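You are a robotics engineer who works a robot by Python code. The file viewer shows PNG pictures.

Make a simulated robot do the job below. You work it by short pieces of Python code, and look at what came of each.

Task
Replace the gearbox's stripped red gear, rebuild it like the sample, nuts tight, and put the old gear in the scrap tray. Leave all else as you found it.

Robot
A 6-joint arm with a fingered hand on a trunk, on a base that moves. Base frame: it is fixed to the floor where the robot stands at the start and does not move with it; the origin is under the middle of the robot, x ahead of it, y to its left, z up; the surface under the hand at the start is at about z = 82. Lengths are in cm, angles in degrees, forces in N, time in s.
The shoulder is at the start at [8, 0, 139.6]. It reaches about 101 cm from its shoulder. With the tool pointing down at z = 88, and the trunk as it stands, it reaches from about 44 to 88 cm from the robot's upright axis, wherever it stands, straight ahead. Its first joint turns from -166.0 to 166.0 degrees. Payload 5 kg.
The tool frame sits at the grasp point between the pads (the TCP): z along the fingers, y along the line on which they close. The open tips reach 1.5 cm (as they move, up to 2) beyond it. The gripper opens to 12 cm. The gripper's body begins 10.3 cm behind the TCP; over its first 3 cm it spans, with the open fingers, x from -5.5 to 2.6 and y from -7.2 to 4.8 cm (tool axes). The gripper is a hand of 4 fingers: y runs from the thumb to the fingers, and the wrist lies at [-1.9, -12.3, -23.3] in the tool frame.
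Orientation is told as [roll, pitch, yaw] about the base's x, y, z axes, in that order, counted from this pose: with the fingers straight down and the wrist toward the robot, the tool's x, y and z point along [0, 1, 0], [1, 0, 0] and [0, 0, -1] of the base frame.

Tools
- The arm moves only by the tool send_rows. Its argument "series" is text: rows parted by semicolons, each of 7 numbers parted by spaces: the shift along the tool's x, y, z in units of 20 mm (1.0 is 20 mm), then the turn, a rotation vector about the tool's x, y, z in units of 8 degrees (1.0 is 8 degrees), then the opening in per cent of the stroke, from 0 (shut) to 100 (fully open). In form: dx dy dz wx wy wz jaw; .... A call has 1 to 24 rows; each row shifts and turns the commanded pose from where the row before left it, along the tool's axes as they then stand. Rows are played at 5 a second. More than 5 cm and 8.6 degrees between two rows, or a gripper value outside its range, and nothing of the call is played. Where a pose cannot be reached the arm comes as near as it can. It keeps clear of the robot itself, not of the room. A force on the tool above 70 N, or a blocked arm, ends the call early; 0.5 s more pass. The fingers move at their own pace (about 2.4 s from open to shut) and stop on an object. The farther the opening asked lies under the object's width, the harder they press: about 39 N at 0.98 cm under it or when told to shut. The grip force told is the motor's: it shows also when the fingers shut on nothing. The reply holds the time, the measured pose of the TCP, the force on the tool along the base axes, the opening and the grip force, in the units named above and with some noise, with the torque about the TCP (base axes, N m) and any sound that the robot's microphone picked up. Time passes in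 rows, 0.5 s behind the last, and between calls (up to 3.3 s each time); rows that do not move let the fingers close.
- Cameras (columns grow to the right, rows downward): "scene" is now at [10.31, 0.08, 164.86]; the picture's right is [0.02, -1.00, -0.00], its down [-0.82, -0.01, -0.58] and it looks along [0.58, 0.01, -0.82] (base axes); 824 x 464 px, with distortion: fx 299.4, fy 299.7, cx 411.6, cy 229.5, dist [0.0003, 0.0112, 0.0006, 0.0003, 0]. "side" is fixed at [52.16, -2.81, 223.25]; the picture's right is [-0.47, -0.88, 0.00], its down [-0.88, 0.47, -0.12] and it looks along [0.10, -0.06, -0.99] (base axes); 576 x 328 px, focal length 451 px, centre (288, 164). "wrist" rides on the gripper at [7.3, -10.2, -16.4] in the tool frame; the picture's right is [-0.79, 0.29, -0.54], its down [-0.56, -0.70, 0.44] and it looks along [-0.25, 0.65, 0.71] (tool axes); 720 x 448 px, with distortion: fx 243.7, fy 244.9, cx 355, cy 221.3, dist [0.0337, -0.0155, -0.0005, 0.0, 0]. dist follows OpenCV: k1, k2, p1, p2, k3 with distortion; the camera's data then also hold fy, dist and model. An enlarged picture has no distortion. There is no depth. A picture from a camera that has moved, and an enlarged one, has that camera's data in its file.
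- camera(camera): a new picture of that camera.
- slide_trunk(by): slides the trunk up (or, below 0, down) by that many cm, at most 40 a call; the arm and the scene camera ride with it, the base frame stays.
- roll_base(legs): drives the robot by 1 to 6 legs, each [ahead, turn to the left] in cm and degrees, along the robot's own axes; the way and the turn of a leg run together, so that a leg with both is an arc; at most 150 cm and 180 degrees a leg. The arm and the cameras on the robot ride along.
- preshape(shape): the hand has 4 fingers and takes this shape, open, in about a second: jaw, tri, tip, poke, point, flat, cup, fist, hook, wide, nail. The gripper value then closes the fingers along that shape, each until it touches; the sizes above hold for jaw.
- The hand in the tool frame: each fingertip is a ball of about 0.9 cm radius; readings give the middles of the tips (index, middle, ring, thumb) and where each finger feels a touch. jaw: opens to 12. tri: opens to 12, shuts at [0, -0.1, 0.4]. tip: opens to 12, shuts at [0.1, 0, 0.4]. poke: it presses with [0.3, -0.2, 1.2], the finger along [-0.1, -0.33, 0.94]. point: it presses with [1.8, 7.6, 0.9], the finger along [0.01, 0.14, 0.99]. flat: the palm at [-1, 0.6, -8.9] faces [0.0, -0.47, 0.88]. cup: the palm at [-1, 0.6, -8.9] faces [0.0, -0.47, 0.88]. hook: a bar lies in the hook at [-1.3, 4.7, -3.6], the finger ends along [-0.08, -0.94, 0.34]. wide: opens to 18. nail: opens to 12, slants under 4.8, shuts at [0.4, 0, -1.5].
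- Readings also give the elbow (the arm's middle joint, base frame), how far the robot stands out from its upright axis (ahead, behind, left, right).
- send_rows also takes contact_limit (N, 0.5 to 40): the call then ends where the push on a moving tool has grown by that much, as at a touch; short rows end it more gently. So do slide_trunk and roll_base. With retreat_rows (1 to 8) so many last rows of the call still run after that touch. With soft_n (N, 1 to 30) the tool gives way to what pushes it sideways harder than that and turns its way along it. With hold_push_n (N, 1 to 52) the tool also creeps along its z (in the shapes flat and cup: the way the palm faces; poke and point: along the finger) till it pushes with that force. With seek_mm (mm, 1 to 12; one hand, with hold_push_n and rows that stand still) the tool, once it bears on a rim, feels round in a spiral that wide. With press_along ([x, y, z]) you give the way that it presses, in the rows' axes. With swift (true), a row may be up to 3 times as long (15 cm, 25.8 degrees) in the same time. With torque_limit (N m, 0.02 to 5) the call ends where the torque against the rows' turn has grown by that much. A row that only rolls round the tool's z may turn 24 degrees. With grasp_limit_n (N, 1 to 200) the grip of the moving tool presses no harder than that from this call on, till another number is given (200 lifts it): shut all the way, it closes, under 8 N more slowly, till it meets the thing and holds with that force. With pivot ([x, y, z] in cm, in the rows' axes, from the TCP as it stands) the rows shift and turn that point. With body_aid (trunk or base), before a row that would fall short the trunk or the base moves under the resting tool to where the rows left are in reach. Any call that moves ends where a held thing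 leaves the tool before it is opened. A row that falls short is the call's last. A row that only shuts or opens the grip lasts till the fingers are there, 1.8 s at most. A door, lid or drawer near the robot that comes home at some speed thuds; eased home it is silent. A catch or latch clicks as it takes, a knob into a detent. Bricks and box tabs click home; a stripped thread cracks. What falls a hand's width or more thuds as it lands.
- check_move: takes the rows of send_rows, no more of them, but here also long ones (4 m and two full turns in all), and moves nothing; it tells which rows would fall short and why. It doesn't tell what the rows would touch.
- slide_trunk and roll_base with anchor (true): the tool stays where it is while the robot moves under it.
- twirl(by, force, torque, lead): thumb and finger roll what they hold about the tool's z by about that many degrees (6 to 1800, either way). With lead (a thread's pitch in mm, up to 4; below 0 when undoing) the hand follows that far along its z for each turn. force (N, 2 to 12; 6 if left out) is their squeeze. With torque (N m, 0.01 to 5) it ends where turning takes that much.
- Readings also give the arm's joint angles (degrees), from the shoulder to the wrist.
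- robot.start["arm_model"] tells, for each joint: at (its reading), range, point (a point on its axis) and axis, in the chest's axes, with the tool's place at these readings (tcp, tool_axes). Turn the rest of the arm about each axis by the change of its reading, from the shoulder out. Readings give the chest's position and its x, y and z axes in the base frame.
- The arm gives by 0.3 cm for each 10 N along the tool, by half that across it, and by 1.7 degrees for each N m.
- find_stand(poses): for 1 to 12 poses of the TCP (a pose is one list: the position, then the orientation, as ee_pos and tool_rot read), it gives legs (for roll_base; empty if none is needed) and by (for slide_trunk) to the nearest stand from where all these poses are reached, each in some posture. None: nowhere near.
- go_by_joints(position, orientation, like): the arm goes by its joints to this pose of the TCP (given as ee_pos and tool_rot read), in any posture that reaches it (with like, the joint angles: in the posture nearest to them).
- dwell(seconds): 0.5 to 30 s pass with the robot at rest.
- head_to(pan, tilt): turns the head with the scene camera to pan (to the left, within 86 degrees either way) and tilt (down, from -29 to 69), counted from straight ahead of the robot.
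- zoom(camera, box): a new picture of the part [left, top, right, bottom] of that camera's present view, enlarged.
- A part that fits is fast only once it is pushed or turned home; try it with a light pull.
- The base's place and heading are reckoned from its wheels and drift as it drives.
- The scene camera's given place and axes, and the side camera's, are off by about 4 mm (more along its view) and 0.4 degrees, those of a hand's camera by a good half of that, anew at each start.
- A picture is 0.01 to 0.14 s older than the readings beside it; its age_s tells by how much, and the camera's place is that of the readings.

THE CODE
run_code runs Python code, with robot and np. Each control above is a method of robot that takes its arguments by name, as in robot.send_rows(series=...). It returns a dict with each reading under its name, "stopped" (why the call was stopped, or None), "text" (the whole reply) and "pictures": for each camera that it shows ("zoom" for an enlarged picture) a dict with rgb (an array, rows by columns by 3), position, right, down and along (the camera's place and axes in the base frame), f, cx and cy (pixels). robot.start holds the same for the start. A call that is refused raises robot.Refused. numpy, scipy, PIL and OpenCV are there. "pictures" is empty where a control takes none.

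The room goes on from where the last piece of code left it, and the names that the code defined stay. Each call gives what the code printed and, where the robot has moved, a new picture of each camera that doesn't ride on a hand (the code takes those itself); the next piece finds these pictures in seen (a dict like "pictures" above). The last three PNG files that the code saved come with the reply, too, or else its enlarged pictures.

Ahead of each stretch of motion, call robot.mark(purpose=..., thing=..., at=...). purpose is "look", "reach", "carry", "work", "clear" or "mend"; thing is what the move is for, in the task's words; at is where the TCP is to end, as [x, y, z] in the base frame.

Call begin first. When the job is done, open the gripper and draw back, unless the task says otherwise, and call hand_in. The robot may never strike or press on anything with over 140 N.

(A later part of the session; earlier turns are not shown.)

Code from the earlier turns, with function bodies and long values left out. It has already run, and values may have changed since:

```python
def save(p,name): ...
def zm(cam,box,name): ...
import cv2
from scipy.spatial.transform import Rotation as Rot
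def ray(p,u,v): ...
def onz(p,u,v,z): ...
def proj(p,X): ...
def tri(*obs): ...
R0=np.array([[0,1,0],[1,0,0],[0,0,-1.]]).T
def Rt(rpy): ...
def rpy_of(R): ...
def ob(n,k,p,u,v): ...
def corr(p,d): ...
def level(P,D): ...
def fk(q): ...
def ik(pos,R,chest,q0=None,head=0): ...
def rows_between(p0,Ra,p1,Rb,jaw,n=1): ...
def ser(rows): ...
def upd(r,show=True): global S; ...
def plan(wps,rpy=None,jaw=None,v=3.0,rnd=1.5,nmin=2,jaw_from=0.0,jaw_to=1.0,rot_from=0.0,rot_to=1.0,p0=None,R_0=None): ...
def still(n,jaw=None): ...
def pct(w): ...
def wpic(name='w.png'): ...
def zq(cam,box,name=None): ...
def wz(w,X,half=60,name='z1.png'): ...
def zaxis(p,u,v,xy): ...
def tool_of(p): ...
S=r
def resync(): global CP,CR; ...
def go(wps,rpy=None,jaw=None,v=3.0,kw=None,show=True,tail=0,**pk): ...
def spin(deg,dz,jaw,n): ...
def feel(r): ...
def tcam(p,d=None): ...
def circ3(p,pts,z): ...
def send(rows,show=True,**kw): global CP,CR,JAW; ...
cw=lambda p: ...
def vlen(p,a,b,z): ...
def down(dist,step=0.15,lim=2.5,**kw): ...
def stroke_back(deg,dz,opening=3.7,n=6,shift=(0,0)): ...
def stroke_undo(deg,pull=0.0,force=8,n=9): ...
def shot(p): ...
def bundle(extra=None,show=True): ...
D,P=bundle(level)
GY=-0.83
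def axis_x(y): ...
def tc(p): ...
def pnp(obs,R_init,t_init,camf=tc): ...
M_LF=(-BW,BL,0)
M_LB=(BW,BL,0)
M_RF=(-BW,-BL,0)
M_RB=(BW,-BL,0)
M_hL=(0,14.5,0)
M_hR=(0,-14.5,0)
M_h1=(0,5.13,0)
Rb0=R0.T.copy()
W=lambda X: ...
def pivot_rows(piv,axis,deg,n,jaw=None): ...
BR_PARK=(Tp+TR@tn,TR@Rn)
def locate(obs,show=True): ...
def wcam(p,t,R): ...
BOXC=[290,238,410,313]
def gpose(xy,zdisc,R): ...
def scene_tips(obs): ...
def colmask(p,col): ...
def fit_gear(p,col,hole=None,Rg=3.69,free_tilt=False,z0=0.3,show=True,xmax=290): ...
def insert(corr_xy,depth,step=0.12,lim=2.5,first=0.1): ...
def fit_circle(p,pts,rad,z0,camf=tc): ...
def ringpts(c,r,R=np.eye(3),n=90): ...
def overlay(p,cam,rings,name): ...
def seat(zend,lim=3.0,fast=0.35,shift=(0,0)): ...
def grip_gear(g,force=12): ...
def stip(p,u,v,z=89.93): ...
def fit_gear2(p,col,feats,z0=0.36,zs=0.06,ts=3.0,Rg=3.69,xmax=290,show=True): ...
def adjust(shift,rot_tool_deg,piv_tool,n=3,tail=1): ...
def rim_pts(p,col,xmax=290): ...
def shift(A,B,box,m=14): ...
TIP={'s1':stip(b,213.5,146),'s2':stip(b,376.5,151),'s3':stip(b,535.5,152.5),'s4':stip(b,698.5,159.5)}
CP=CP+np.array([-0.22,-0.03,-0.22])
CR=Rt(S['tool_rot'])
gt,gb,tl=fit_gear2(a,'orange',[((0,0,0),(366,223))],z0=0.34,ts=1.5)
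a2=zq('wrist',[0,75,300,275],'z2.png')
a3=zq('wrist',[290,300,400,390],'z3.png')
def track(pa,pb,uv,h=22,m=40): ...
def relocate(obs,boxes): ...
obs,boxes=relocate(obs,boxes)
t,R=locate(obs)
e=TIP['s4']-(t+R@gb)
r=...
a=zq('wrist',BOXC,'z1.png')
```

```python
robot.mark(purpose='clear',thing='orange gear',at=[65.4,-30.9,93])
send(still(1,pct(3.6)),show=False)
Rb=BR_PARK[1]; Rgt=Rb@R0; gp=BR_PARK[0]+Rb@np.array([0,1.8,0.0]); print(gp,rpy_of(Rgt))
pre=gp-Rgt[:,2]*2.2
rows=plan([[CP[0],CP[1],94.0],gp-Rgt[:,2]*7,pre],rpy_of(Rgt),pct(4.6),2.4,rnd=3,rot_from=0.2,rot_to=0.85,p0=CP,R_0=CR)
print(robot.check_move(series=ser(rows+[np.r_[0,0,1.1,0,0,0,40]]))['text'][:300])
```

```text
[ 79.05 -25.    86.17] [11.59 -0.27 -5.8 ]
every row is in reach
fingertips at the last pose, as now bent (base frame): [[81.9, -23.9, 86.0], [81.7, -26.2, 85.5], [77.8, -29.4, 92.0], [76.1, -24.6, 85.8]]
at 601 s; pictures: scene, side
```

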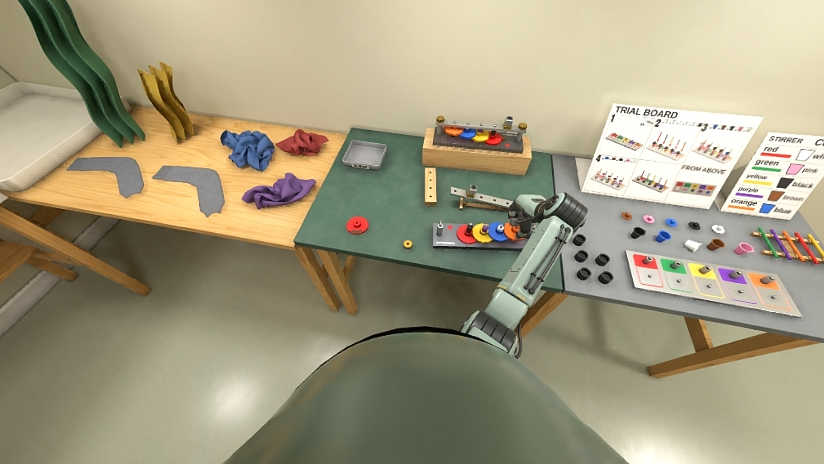

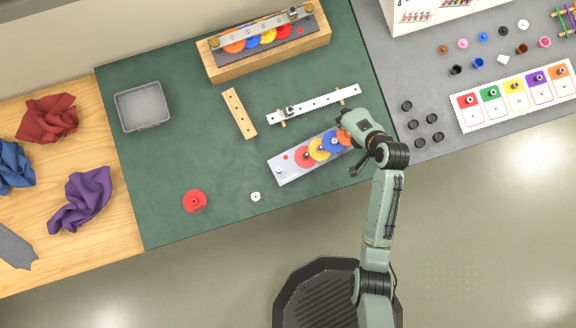

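```python
robot.mark(purpose='reach',thing='bridge with the motor',at=list(gp))
r=send(rows+still(1,pct(4.6)))
w30=wpic('w0.png'); aL=zq('wrist',[140,140,340,290],'z1.png'); aR=zq('wrist',[400,310,510,410],'z2.png')
```

```text
time_s 604.4 | ee_pos [79.04, -25.47, 88.3] | tool_rot [11.6, -0.4, -5.7] | contact_force [-0.8, 0.1, 0.7] | torque [-0.01, -0.01, -0.02] | grip_width 4.44 | finger_force 0.0 | stopped None
    joints allow a turn about the tool's z of: [80.0, -20.0]
    commanded [ 78.99 -25.43  88.33] read - commanded [ 0.05 -0.04 -0.03] [-0.   -0.13  0.1 ]
at 604 s; pictures: scene, side, w0.png, z1.png, z2.png
```

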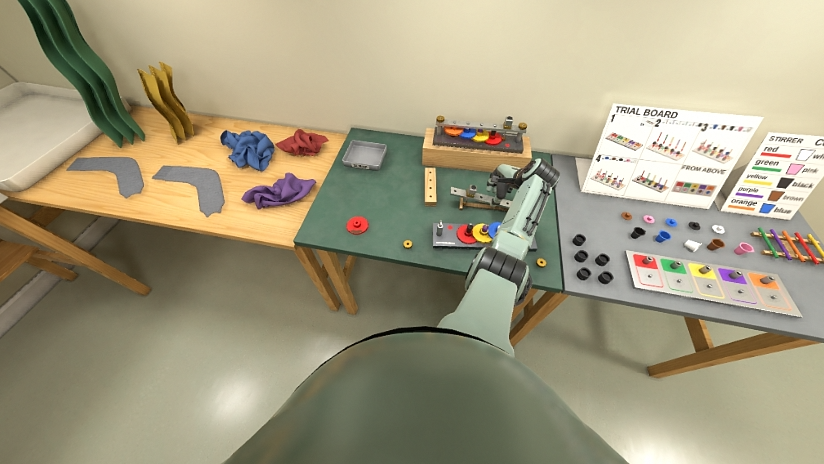

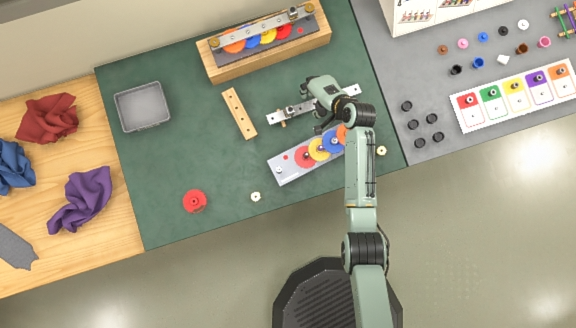

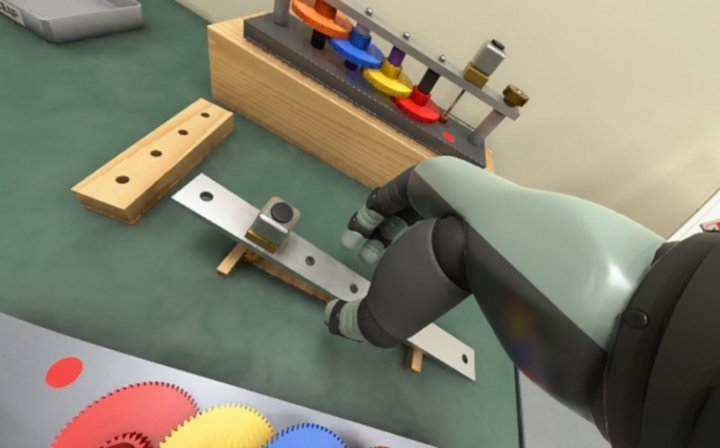

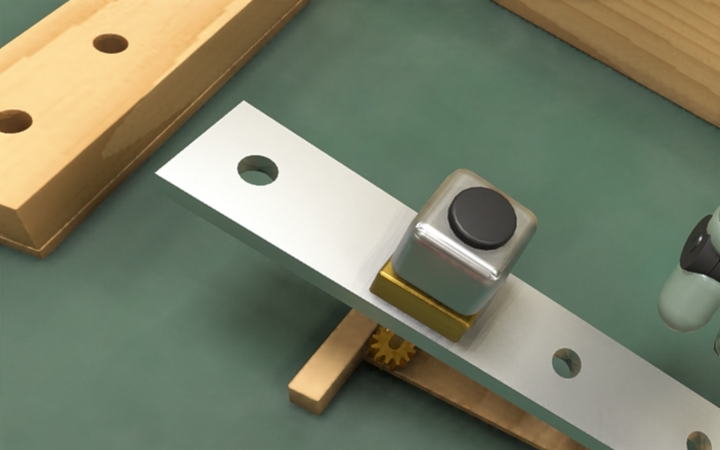

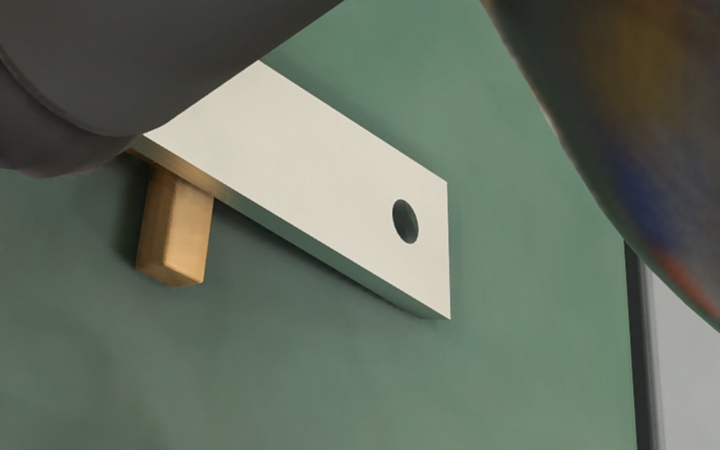

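```python
Rn,tn,e=pnp([(aL,155,174,M_LF),(aL,244,100,M_LB),(aR,451,320,M_RF),(aR,447.5,181,M_RB),(aL,258,170,M_hL),(aR,405,221.5,M_hR),(aL,566.5,363,M_h1)],Rb0,[-1,0,2])
print(tn,Rot.from_matrix(R0@Rn).as_euler('xyz',degrees=True),e)
Rw=CR@Rn; ow=CP+CR@tn
Rgt=Rw@Rot.from_euler('z',-0.5,degrees=True).as_matrix()@R0; gp=ow+Rw@np.array([-0.05,1.75,-0.03])
r=go([gp],rpy_of(Rgt),pct(3.8),v=0.8,tail=1)
a0=zq('wrist',BOXC,'z1.png')
```

```text
[-1.82 -0.01  2.15] [ 0.07 -0.43 -0.16] [0.01 0.01 0.02 0.02 0.01 0.02 0.  ]
time_s 605.7 | ee_pos [79.11, -25.06, 86.01] | tool_rot [11.6, -0.2, -6.2] | contact_force [0.7, 0.5, -0.5] | torque [-0.01, 0.0, 0.0] | grip_width 3.83 | finger_force 0.0 | stopped None
    joints allow a turn about the tool's z of: [70.0, -20.0]
    commanded [ 78.99 -25.07  86.18] read - commanded [ 0.12  0.01 -0.17] [-0.02  0.36  0.33]
at 606 s; pictures: scene, side, z1.png
```

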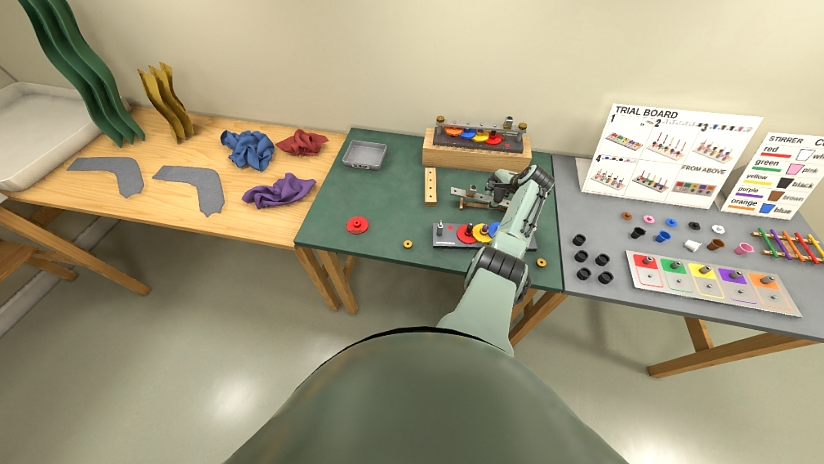

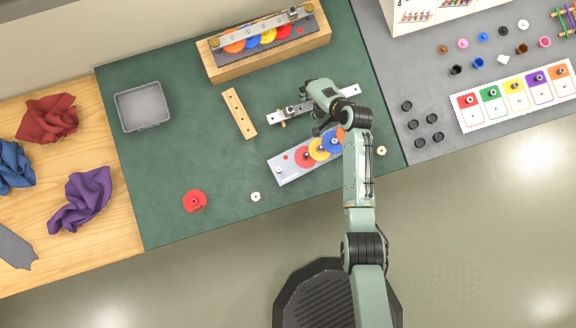

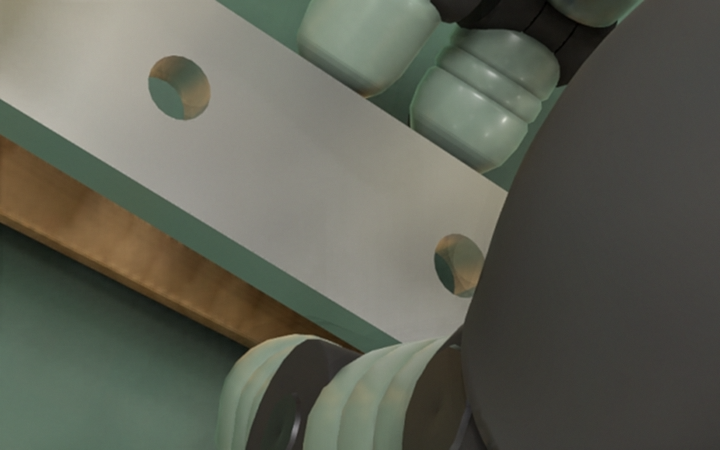

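```python
for z in (-0.2,-0.1,0,0.1):
    p1=onz(tc(a0),179.5,87.5,z);p2=onz(tc(a0),460,265.5,z); print(z,p1,p2,np.linalg.norm(p1-p2))
r=send(still(1,0)+still(3,0),grasp_limit_n=30); print(r['fingertips'])
robot.mark(purpose='carry',thing='bridge with the motor',at=[65.6,-19.8,89.5])
r=go([CP+[0,0,2.5]],v=0.6,tail=3,kw=dict(contact_limit=9))
w31=wpic('w0.png'); BL_=[150,135,350,285]; BR_=[420,315,530,415]; aL=zq('wrist',BL_,'z1.png'); aR=zq('wrist',BR_,'z2.png')
```

```text
-0.2 [ 3.42 -0.18 -0.2 ] [-1.31 -0.17 -0.2 ] 4.730278796767884
-0.1 [ 3.4  -0.12 -0.1 ] [-1.36 -0.1  -0.1 ] 4.759301252014203
0 [ 3.37 -0.06  0.  ] [-1.42 -0.04  0.  ] 4.788323707260527
0.1 [3.35 0.   0.1 ] [-1.47  0.02  0.1 ] 4.8173461625068486
time_s 607.4 | ee_pos [79.1, -25.07, 85.99] | tool_rot [11.6, -0.2, -6.2] | contact_force [0.1, 0.2, -0.6] | torque [0.01, 0.04, 0.0] | grip_width 2.36 | finger_force 30.4 | stopped None
    mean force: [0.34, -0.05, 0.15] / touch: [[1.14, 1.54, 0.53], [-1.15, 1.51, 0.52], -, [0.02, -1.42, 0.31]] / joints allow a turn about the tool's z of: [70.0, -20.0]
    commanded [ 78.99 -25.07  86.18] read - commanded [ 0.11 -0.   -0.19] [-0.02  0.36  0.33]
[[1.16, 2.03, 0.51], [-1.19, 2.06, 0.5], [-3.28, -0.7, -7.44], [0.02, -2.23, 0.26]]
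time_s 609.6 | ee_pos [79.04, -25.04, 88.81] | tool_rot [11.5, -0.2, -6.2] | contact_force [0.4, 0.3, -2.0] | torque [0.0, -0.01, -0.03] | grip_width 2.36 | finger_force 29.6 | stopped None
    mean force: [-0.41, 0.16, -2.84] / touch: [[1.08, 1.53, 0.52], [-1.28, 1.44, 0.43], -, [0.0, -1.41, 0.3]] / joints allow a turn about the tool's z of: [80.0, -20.0]
    commanded [ 78.99 -25.07  88.68] read - commanded [0.05 0.03 0.13] [-0.12  0.38  0.33]
at 610 s; pictures: scene, side, w0.png, z1.png, z2.png
```

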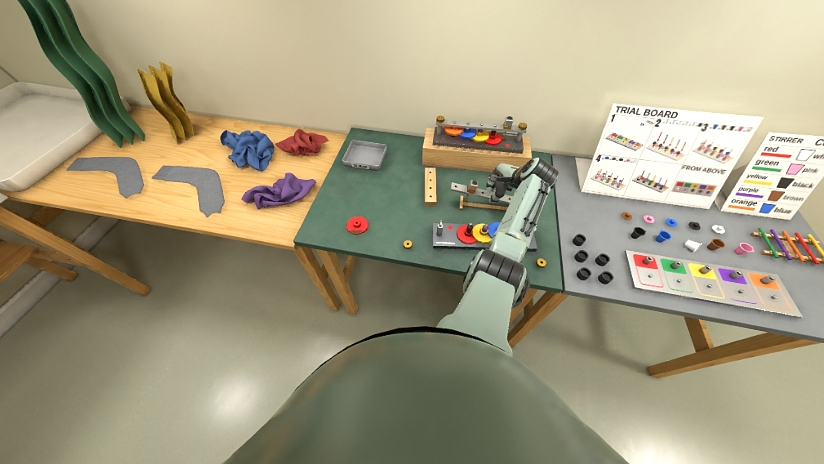

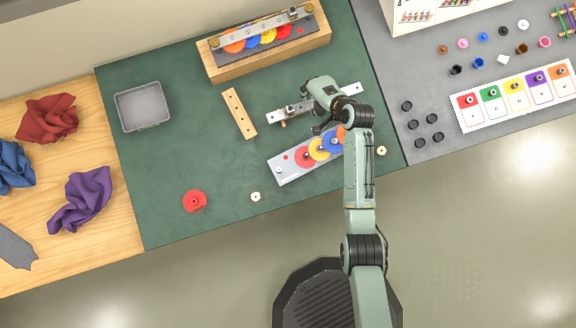

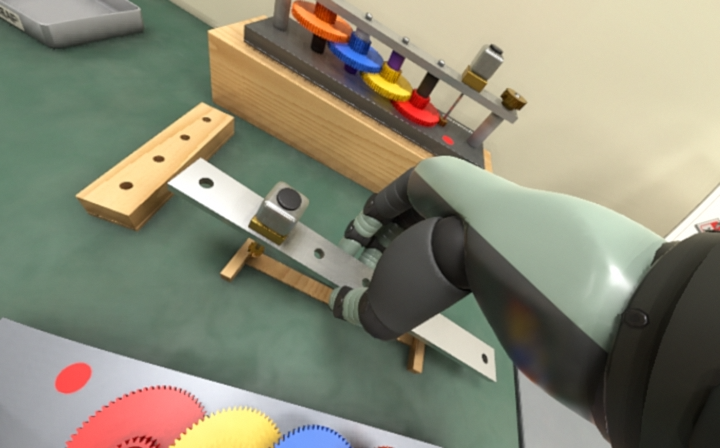

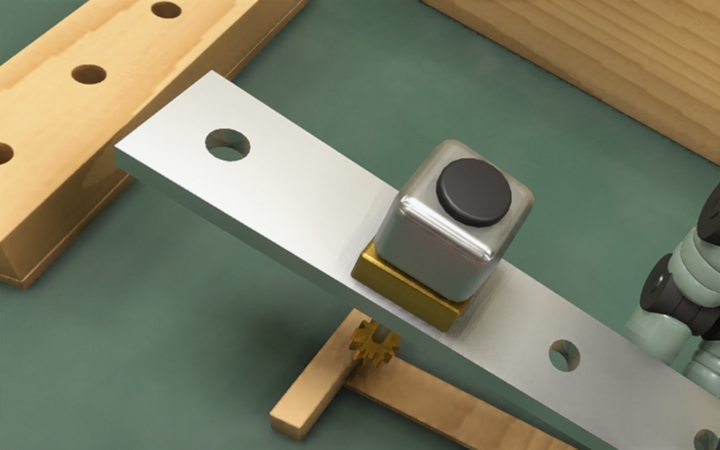

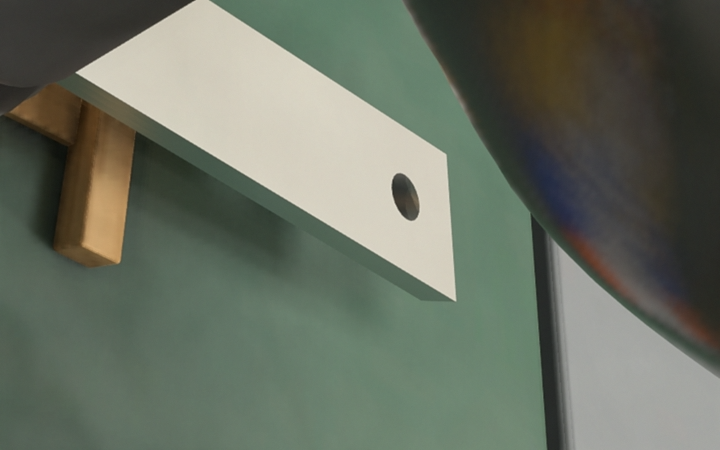

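```python
BOBS=[(aL,114.5,146,M_LF),(aL,212,70,M_LB),(aR,456.5,301,M_RF),(aR,446.5,153.5,M_RB),(aL,228,144.5,M_hL),(aR,405.5,197,M_hR),(aL,564.5,355.5,M_h1)]
BBOX=[(aL,BL_),(aR,BR_)]
Rn,tn,e=pnp(BOBS,Rb0,[-1.8,0,0]); print(tn,Rot.from_matrix(R0@Rn).as_euler('xyz',degrees=True),e)
BO=np.r_[(P['studL'][:2]+P['studR'][:2])/2,89.5]; BRot=Rot.from_euler('z',GY,degrees=True).as_matrix()
def tool_for(o,Rb_): R_=Rb_@Rn.T; return o-R_@tn,R_
tp_,tR_=tool_for(BO+[0,0,3.2],BRot); print(tp_,rpy_of(tR_))
CR=Rt(S['tool_rot']); CP=(CP+np.array(S['ee_pos']))/2
r=go([[78,-24,95.0],tp_+[0,0,2.3],tp_],rpy_of(tR_),v=1.6,rnd=3,rot_from=0.0,rot_to=0.5,tail=2)
w32=wpic('w0.png'); aL=zq('wrist',BL_,'z1.png'); aR=zq('wrist',BR_,'z2.png')
```

```text
[-1.74 -0.16 -0.02] [-0.53 -0.69  0.16] [0.   0.   0.01 0.01 0.01 0.02 0.  ]
[ 65.76 -19.81  92.69] [ 0.53  0.7  -0.99]
time_s 613.9 | ee_pos [65.7, -19.68, 92.76] | tool_rot [0.9, 0.4, -1.3] | contact_force [0.3, -0.3, -2.3] | torque [-0.01, 0.0, 0.03] | grip_width 2.32 | finger_force 29.8 | stopped None
    mean force: [0.05, 0.29, -3.03] / touch: [[1.15, 1.41, 0.54], [-1.03, 1.49, 0.55], -, [-0.06, -1.61, 0.25]] / joints allow a turn about the tool's z of: [110.0, -110.0]
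    commanded [ 65.76 -19.81  92.69] read - commanded [-0.06  0.13  0.07] [ 0.36 -0.3  -0.32]
at 614 s; pictures: scene, side, w0.png, z1.png, z2.png
```

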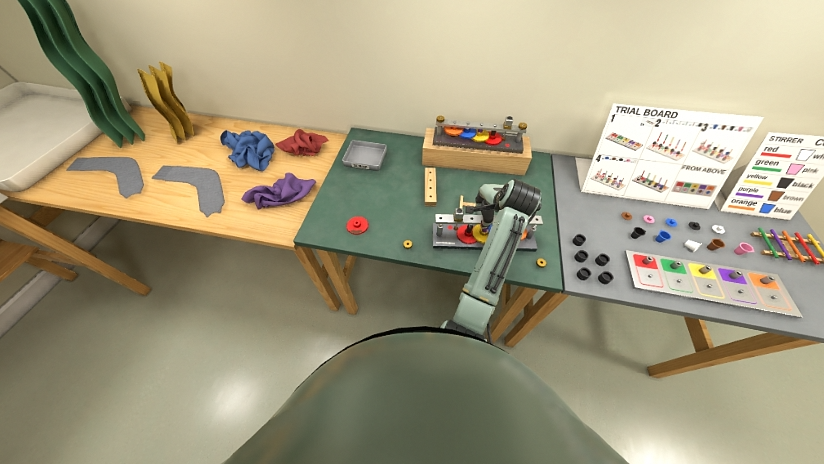

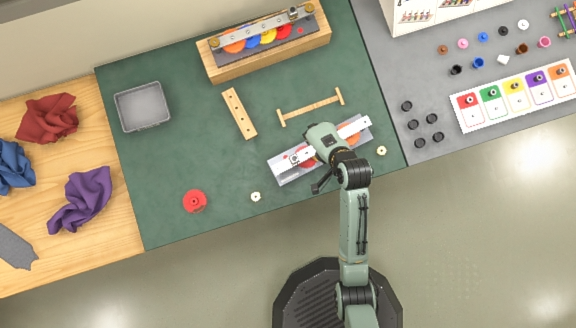

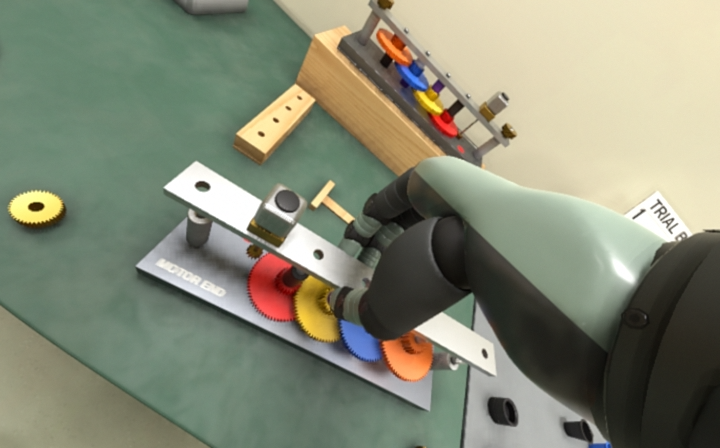

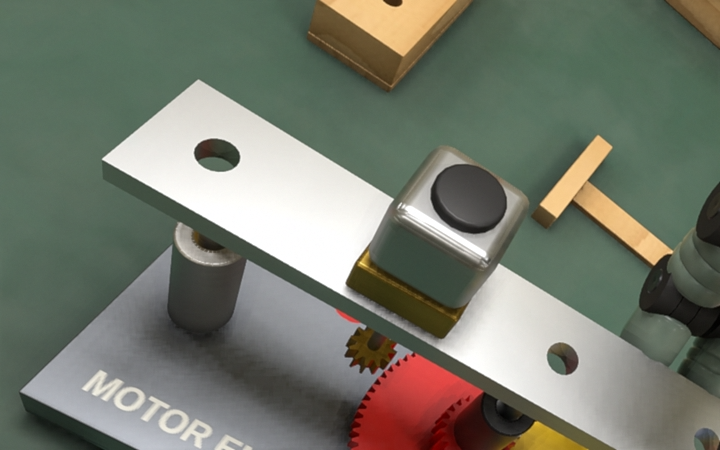

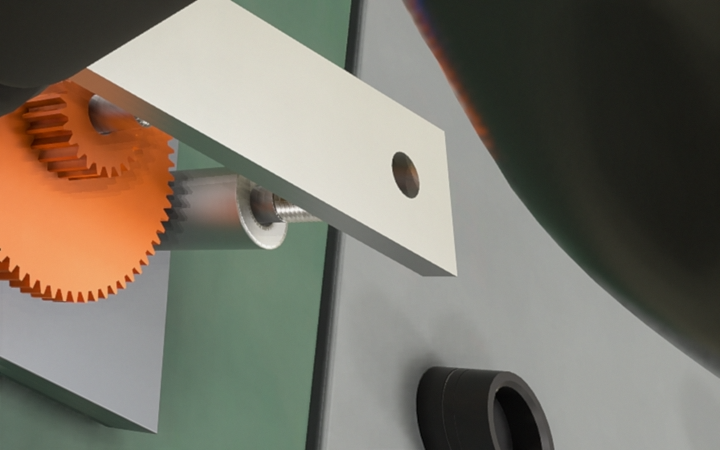

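```python
BP_=[125,195,245,285]; BH_=[225,75,345,170]
aP=zq('wrist',BP_,'z1.png'); aH=zq('wrist',BH_,'z2.png'); b=zq('scene',[428,205,548,255],'z3.png')
```

```text
at 614 s; pictures: z1.png, z2.png, z3.png
```

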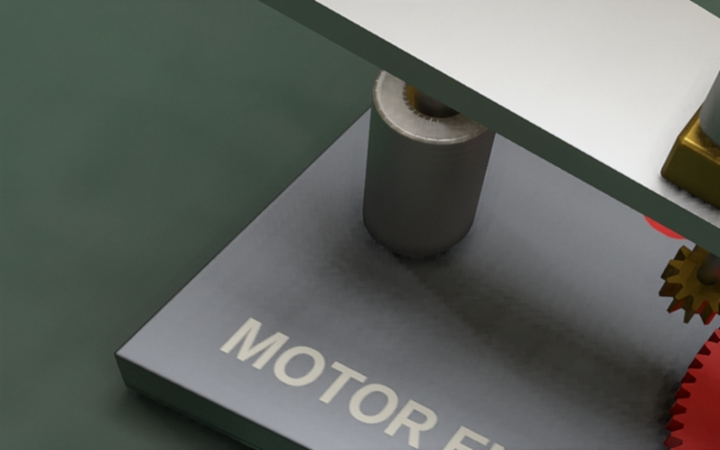

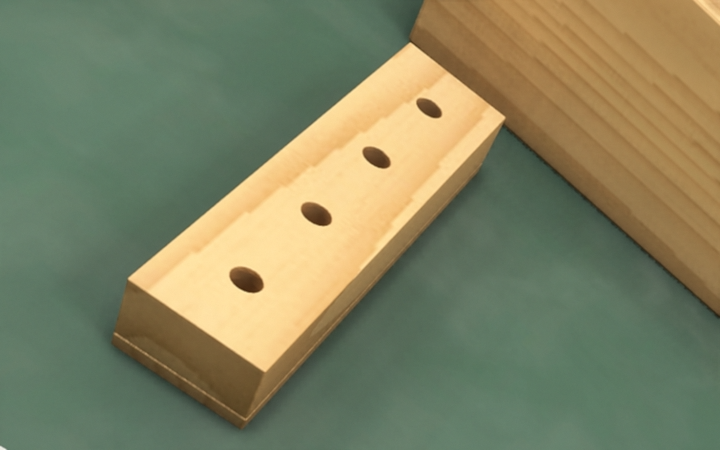

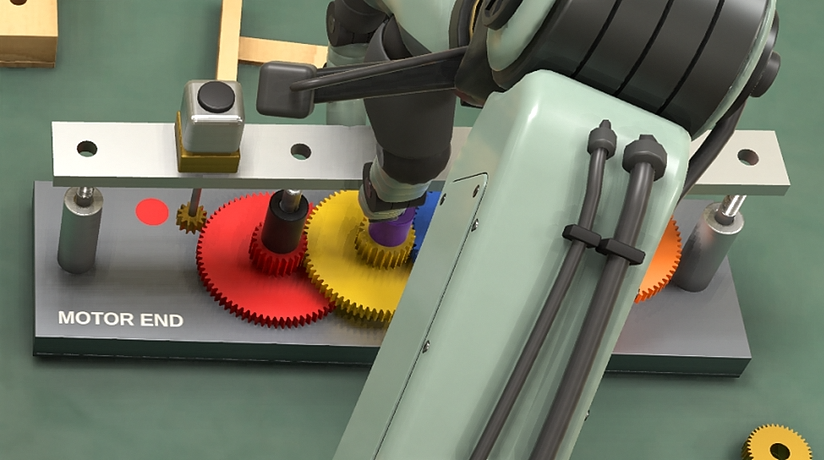

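```python
BOBS=[(aL,102.5,159,M_LF),(aL,198,79,M_LB),(aR,457.5,276,M_RF),(aR,444.5,130.5,M_RB),(aL,217,155.5,M_hL),(aR,405.5,175,M_hR),(aL,562.5,358.5,M_h1)]
Rn,tn,e=pnp(BOBS,Rb0,[-1.8,0,0]); print(tn,Rot.from_matrix(R0@Rn).as_euler('xyz',degrees=True),e)
postL=np.r_[P['studL'][:2],88.7];postR=np.r_[P['studR'][:2],88.7]
GOBS=[(aP,115,353,'baseFL'),(aR,157,433,'baseFR'),(aH,246.5,279.5,'h4'),(aH,316.5,214,'h3'),(aH,376.5,157.5,'h2'),(aH,429,108,'h1'),(aR,263,212,postR)]
t,R=locate(GOBS)
def bridge_state(t,R):
    Wb=lambda X:t+R@(Rn@np.array(X)+tn)
    hl,hr=Wb([0,14.5,-.8]),Wb([0,-14.5,-.8])
    print('hole L',hl,'err',P['studL']-hl,'| hole R',hr,'err',P['studR']-hr,'| euler',Rot.from_matrix(R@Rn).as_euler('xyz',degrees=True))
    return Wb
Wb=bridge_state(t,R)
print('scene',stip(b,87,148.5,Wb(M_hL)[2]),Wb(M_hL),stip(b,748,157,Wb(M_hR)[2]),Wb(M_hR), stip(b,34,337,83.83),P['baseFL'],stip(b,751,358,83.83),P['baseFR'])
c=wcam(aP,t,R); overlay(aP,c,[(ringpts(postL,0.95),(0,255,0)),(ringpts(postL-[0,0,4.87],0.95),(0,255,0))],'o1.png')
c=wcam(aR,t,R); overlay(aR,c,[(ringpts(postR,0.95),(0,255,0)),(ringpts(P['studR'],0.3),(0,255,0)),(ringpts(Wb(M_hR),0.47),(255,0,0))],'o2.png')
```

```text
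[-1.73 -0.11 -0.01] [-0.71 -0.33  1.73] [0.02 0.01 0.   0.01 0.01 0.01 0.  ]
located [ 65.89 -19.68  92.67] [ 0.81  0.44 -1.32] minus commanded [ 0.14  0.13 -0.03] res [0.03 0.06 0.   0.01 0.01 0.02 0.09]
hole L [65.64 -6.91 91.89] err [ 0.14 -0.14 -0.83] | hole R [ 65.85 -35.91  91.83] err [-0.48 -0.14 -0.79] | euler [0.11 0.09 0.41]
scene [65.59 -6.87 92.69] [65.64 -6.91 92.69] [ 65.76 -35.88  92.63] [ 65.85 -35.91  92.63] [61.31 -4.96 83.83] [61.35 -5.02 83.83] [ 60.85 -37.94  83.83] [ 60.9  -37.94  83.84]
at 614 s; pictures: o1.png, o2.png
```

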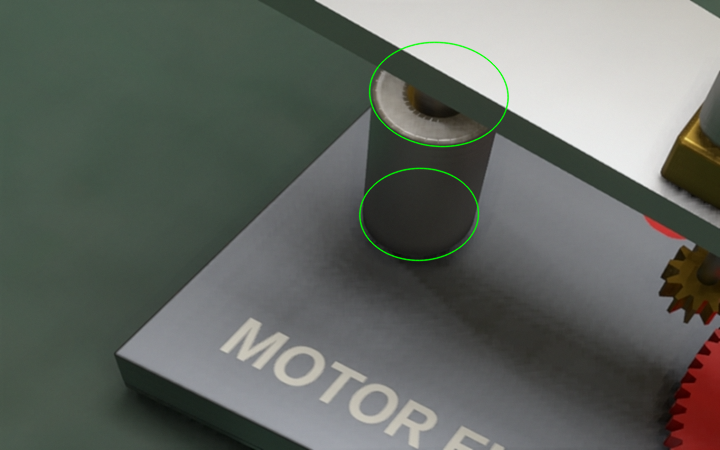

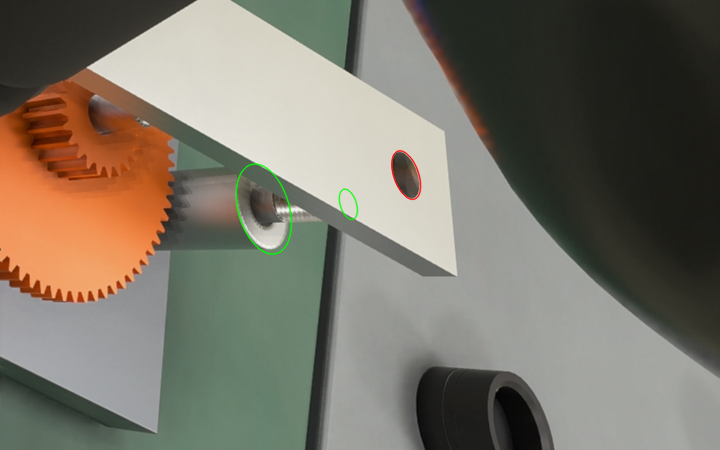

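```python
GOBS=[(aP,115,353,'baseFL'),(aR,157,433,'baseFR'),(aH,246.5,279.5,'h4'),(aH,316.5,214,'h3'),(aH,376.5,157.5,'h2'),(aH,429,108,'h1'),(aR,263,209.5,postR)]
BOX_ALL=[(aL,BL_),(aR,BR_),(aP,BP_),(aH,BH_)]
def remeasure():
    global BOBS,GOBS,BOX_ALL,Rn,tn,t,R,Wb
    new={id(p):zq('wrist',bx) for p,bx in BOX_ALL}
    def follow(obs,h):
        out=[]
        for p,u,v,n in obs:
            u2,v2,q=track(p,new[id(p)],(u,v),h=h)
            if q>0.6: out.append((new[id(p)],u2,v2,n))
            else: print('lost',n,round(q,2))
        return out
    BOBS=follow(BOBS,14);GOBS=follow(GOBS,18);BOX_ALL=[(new[id(p)],bx) for p,bx in BOX_ALL]
    Rn,tn,e=pnp(BOBS,Rb0,[-1.8,0,0]); print('in hand',tn,Rot.from_matrix(R0@Rn).as_euler('xyz',degrees=True),e)
    t,R=locate(GOBS); Wb=bridge_state(t,R)
    save(BOX_ALL[0][0],'z1.png');save(BOX_ALL[1][0],'z2.png')
def bridge_move(ztop,n=4,gain=1.0):
    o=t+R@tn; dR=BRot@(R@Rn).T; rv=np.degrees(Rot.from_matrix(dR).as_rotvec())*gain
    sh=np.r_[(BO-o)[:2]*gain,ztop-o[2]]; print('shift',sh,'turn',rv)
    return adjust(sh,CR.T@rv,tn,n=n,tail=1)
t,R=locate(GOBS)
robot.mark(purpose='work',thing='bridge with the motor',at=[65.7,-19.8,89.5])
r=send(bridge_move(92.2),contact_limit=3)
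remeasure()
```

```text
located [ 65.87 -19.68  92.67] [ 0.82  0.43 -1.33] minus commanded [ 0.12  0.13 -0.03] res [0.02 0.04 0.   0.01 0.01 0.01 0.06]
shift [-0.15 -0.14 -0.46] turn [-0.13 -0.07 -1.23]
time_s 615.2 | ee_pos [65.8, -19.76, 92.0] | tool_rot [0.5, 0.3, -2.4] | contact_force [-0.5, -0.1, -2.2] | torque [0.0, 0.01, 0.02] | grip_width 2.32 | finger_force 30.0 | stopped None
    touch: [[1.11, 1.41, 0.51], [-1.1, 1.52, 0.43], -, [0.03, -1.59, 0.27]] / joints allow a turn about the tool's z of: [110.0, -110.0]
    commanded [ 65.64 -19.95  92.23] read - commanded [ 0.16  0.19 -0.23] [ 0.08 -0.33 -0.18]
lost [ 65.36 -36.05  88.7 ] 0.57
in hand [-1.72 -0.12 -0.01] [-0.83 -0.47  1.37] [0.02 0.01 0.   0.01 0.01 0.01 0.  ]
located [ 65.72 -19.82  92.09] [ 0.76  0.4  -2.39] minus commanded [ 0.08  0.13 -0.14] res [0.01 0.   0.01 0.01 0.01 0.  ]
hole L [65.79 -7.03 91.27] err [-0.01 -0.02 -0.21] | hole R [ 65.27 -36.02  91.3 ] err [ 0.09 -0.02 -0.26] | euler [-0.06 -0.09 -1.02]
at 615 s; pictures: scene, side, z1.png, z2.png
```

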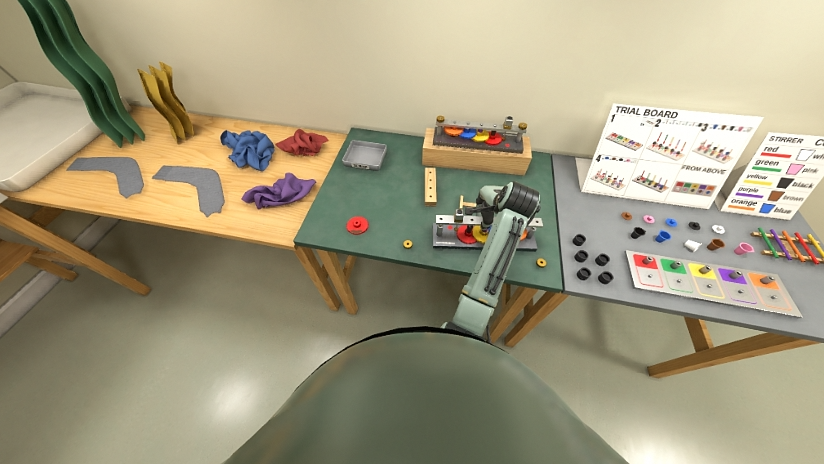

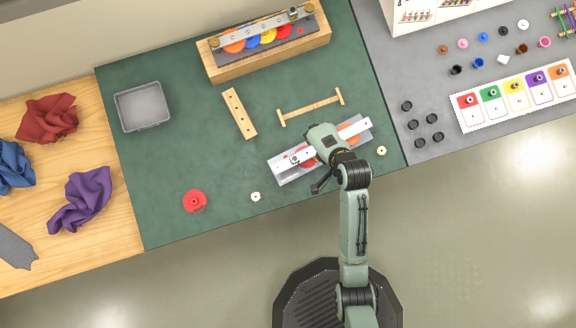

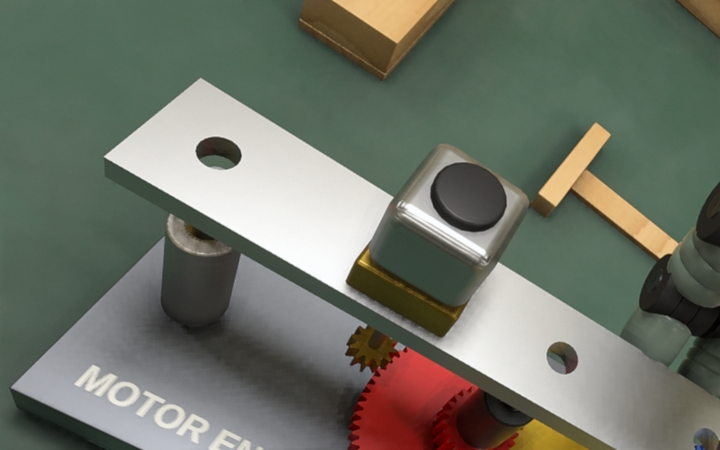

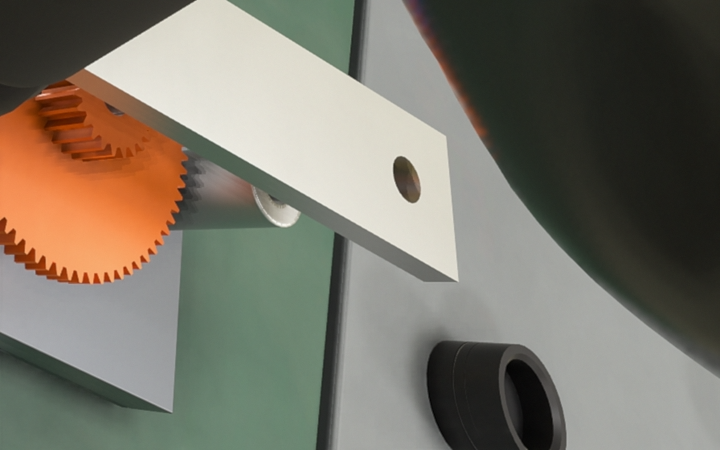

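```python
rows=adjust([0.04,-0.02,-0.06],CR.T@np.array([0,0,0.15]),tn,n=1,tail=0)
d=CR.T@np.array([0,0,-0.1])/2
r=send(rows+[np.r_[d,0,0,0,0]]*8+still(2),contact_limit=2.0)
remeasure()
```

```text
time_s 617.0 | ee_pos [65.62, -19.92, 91.84] | tool_rot [0.5, 0.3, -2.4] | contact_force [0.4, -0.5, -1.2] | torque [0.04, -0.01, -0.01] | grip_width 2.37 | finger_force 30.2 | stopped stopped in row 6: the force on the tool changed by as much as was asked; the commanded pose now lies on the row's line, as far along as the tool got
    touch: [[1.08, 1.48, 0.44], [-1.23, 1.37, 0.38], -, [0.15, -1.57, 0.28]] / joints allow a turn about the tool's z of: [110.0, -110.0] / stopped in row 6: the force on the tool changed by as much as was asked; the commanded pose now lies on the row's line, as far along as the tool got
    commanded [ 65.68 -19.97  91.84] read - commanded [-0.06  0.05 -0.  ] [ 0.08 -0.33 -0.33]
in hand [-1.69 -0.21 -0.02] [-0.64 -1.02 -0.75] [0.03 0.02 0.   0.01 0.02 0.01 0.01]
located [ 65.68 -19.89  91.86] [ 0.83  0.4  -2.36] minus commanded [0.   0.08 0.02] res [0.   0.01 0.01 0.01 0.01 0.01]
hole L [66.2  -7.09 91.11] err [-0.42  0.04 -0.05] | hole R [ 64.62 -36.04  91.02] err [ 0.74 -0.01  0.03] | euler [ 0.18 -0.61 -3.13]
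at 617 s; pictures: scene, side, z1.png, z2.png
```

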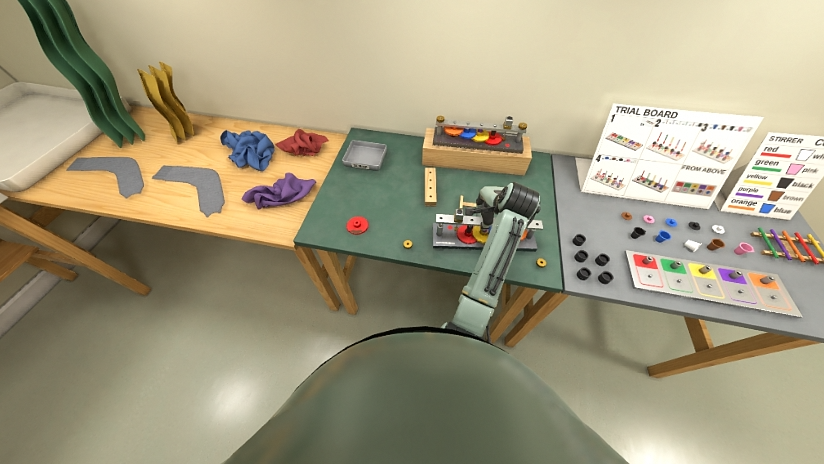

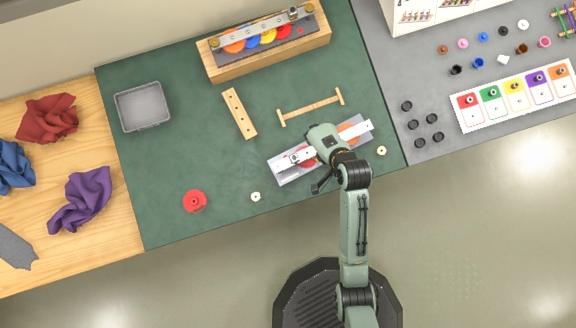

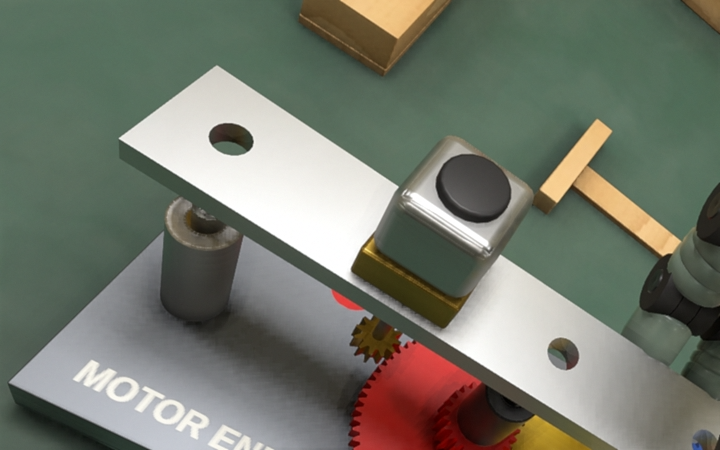

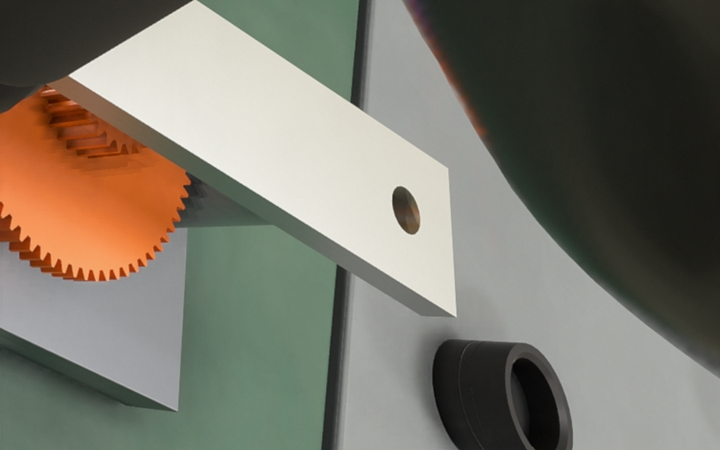

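```python
robot.mark(purpose='mend',thing='bridge with the motor',at=[65.7,-19.9,92.15])
r=send(adjust([0,0,0.3],np.zeros(3),tn,n=2,tail=4),grasp_limit_n=200); print(r['fingertips'])
remeasure()
for i in range(3):
    r=upd(robot.dwell(seconds=0.7),False); print(r['finger_force'],r['grip_width']); remeasure()
```

```text
time_s 618.4 | ee_pos [65.71, -19.97, 92.1] | tool_rot [0.5, 0.3, -2.4] | contact_force [0.5, -0.2, -2.8] | torque [-0.04, 0.02, -0.01] | grip_width 2.2 | finger_force 39.0 | stopped None
    mean force: [-0.13, -0.26, -2.62] / touch: [[1.07, 1.35, 0.57], [-1.05, 1.48, 0.39], -, [0.04, -1.56, 0.32]] / joints allow a turn about the tool's z of: [110.0, -110.0]
    commanded [ 65.68 -19.97  92.14] read - commanded [ 0.03 -0.   -0.04] [ 0.08 -0.33 -0.33]
[[1.08, 2.07, 0.39], [-1.13, 1.98, 0.49], [-3.32, -0.44, -7.83], [-0.03, -2.29, 0.26]]
in hand [-1.7  -0.2  -0.04] [-1.49 -1.31  0.09] [0.03 0.01 0.01 0.01 0.02 0.01 0.  ]
located [ 65.7  -19.9   92.09] [ 0.78  0.38 -2.38] minus commanded [ 0.02  0.07 -0.06] res [0.01 0.01 0.01 0.01 0.01 0.01]
hole L [66.03 -7.12 91.12] err [-0.25  0.07 -0.06] | hole R [ 64.86 -36.09  91.48] err [ 0.5   0.04 -0.44] | euler [-0.71 -0.93 -2.3 ]
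39.5 2.2
in hand [-1.7  -0.2  -0.04] [-1.48 -1.31  0.09] [0.03 0.01 0.01 0.01 0.02 0.01 0.  ]
located [ 65.7  -19.9   92.08] [ 0.78  0.38 -2.38] minus commanded [ 0.02  0.07 -0.06] res [0.01 0.01 0.01 0.01 0.01 0.01]
hole L [66.03 -7.12 91.12] err [-0.25  0.07 -0.06] | hole R [ 64.86 -36.09  91.48] err [ 0.51  0.04 -0.43] | euler [-0.7  -0.94 -2.31]
39.3 2.2
in hand [-1.7  -0.2  -0.04] [-1.48 -1.32  0.09] [0.03 0.01 0.01 0.01 0.02 0.01 0.  ]
located [ 65.7  -19.9   92.08] [ 0.78  0.38 -2.38] minus commanded [ 0.02  0.07 -0.06] res [0.01 0.01 0.01 0.01 0.01 0.01]
hole L [66.03 -7.12 91.12] err [-0.25  0.07 -0.06] | hole R [ 64.85 -36.09  91.48] err [ 0.51  0.04 -0.43] | euler [-0.71 -0.93 -2.31]
38.6 2.2
in hand [-1.7  -0.2  -0.03] [-1.49 -1.32  0.08] [0.03 0.01 0.01 0.01 0.02 0.01 0.  ]
located [ 65.7  -19.9   92.08] [ 0.78  0.38 -2.38] minus commanded [ 0.02  0.07 -0.06] res [0.01 0.01 0.01 0.01 0.01 0.01]
hole L [66.03 -7.12 91.12] err [-0.25  0.07 -0.06] | hole R [ 64.85 -36.09  91.48] err [ 0.51  0.04 -0.43] | euler [-0.71 -0.93 -2.31]
at 621 s; pictures: scene, side, z1.png, z2.png
```

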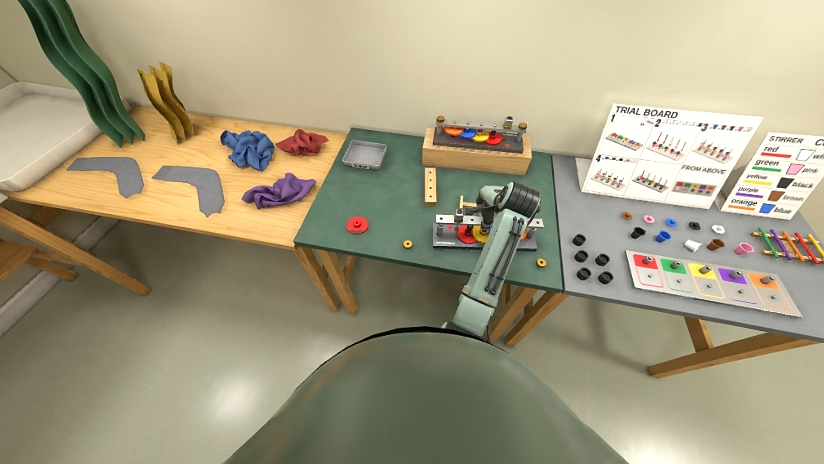

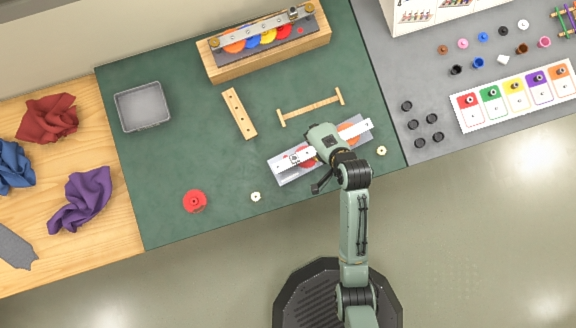

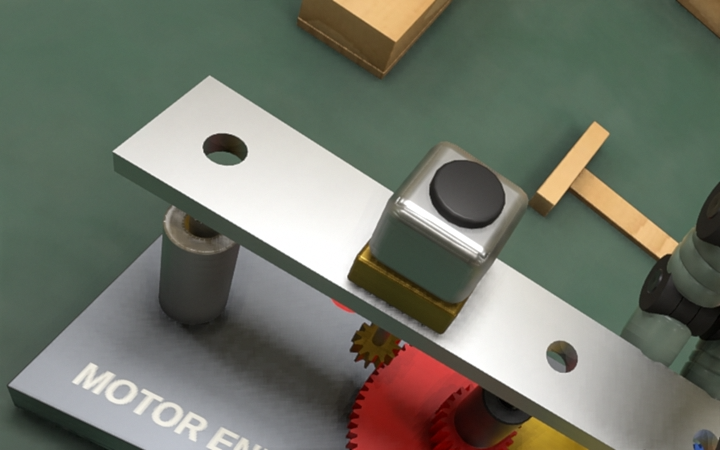

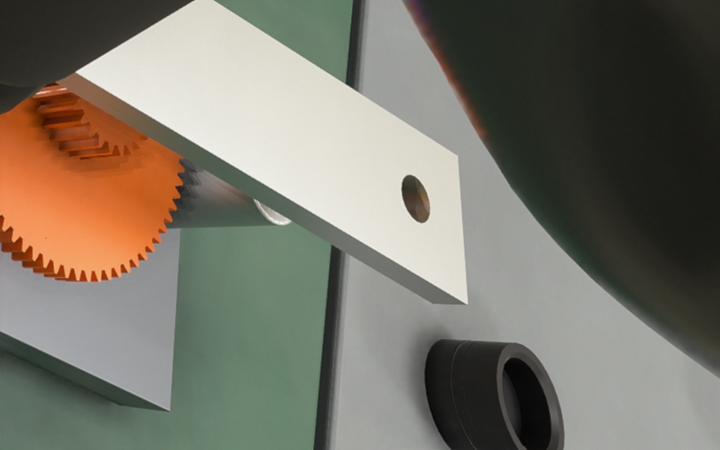

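```python
robot.mark(purpose='work',thing='bridge with the motor',at=[65.7,-19.8,89.5])
r=send(bridge_move(92.12,n=4),contact_limit=3)
remeasure()
```

```text
shift [0.14 0.05 0.02] turn [0.74 0.91 1.49]
time_s 621.7 | ee_pos [65.85, -19.85, 92.11] | tool_rot [1.1, 1.1, -0.9] | contact_force [1.0, -0.5, -1.0] | torque [-0.03, -0.01, 0.0] | grip_width 2.2 | finger_force 39.4 | stopped None
    touch: [[1.11, 1.43, 0.44], [-1.24, 1.38, 0.35], -, [-0.01, -1.55, 0.28]] / joints allow a turn about the tool's z of: [110.0, -100.0]
    commanded [ 65.77 -19.91  92.19] read - commanded [ 0.08  0.06 -0.08] [-0.03 -0.46 -0.33]
in hand [-1.7  -0.19 -0.03] [-1.53 -1.29  0.14] [0.03 0.01 0.01 0.01 0.03 0.01 0.01]
located [ 65.8  -19.78  92.2 ] [ 1.21  1.04 -0.83] minus commanded [0.02 0.13 0.01] res [0.01 0.01 0.01 0.   0.01 0.01]
hole L [65.77 -6.99 91.32] err [ 0.01 -0.06 -0.26] | hole R [ 65.4  -35.99  91.48] err [-0.04 -0.06 -0.43] | euler [-0.32 -0.25 -0.72]
at 622 s; pictures: scene, side, z1.png, z2.png
```

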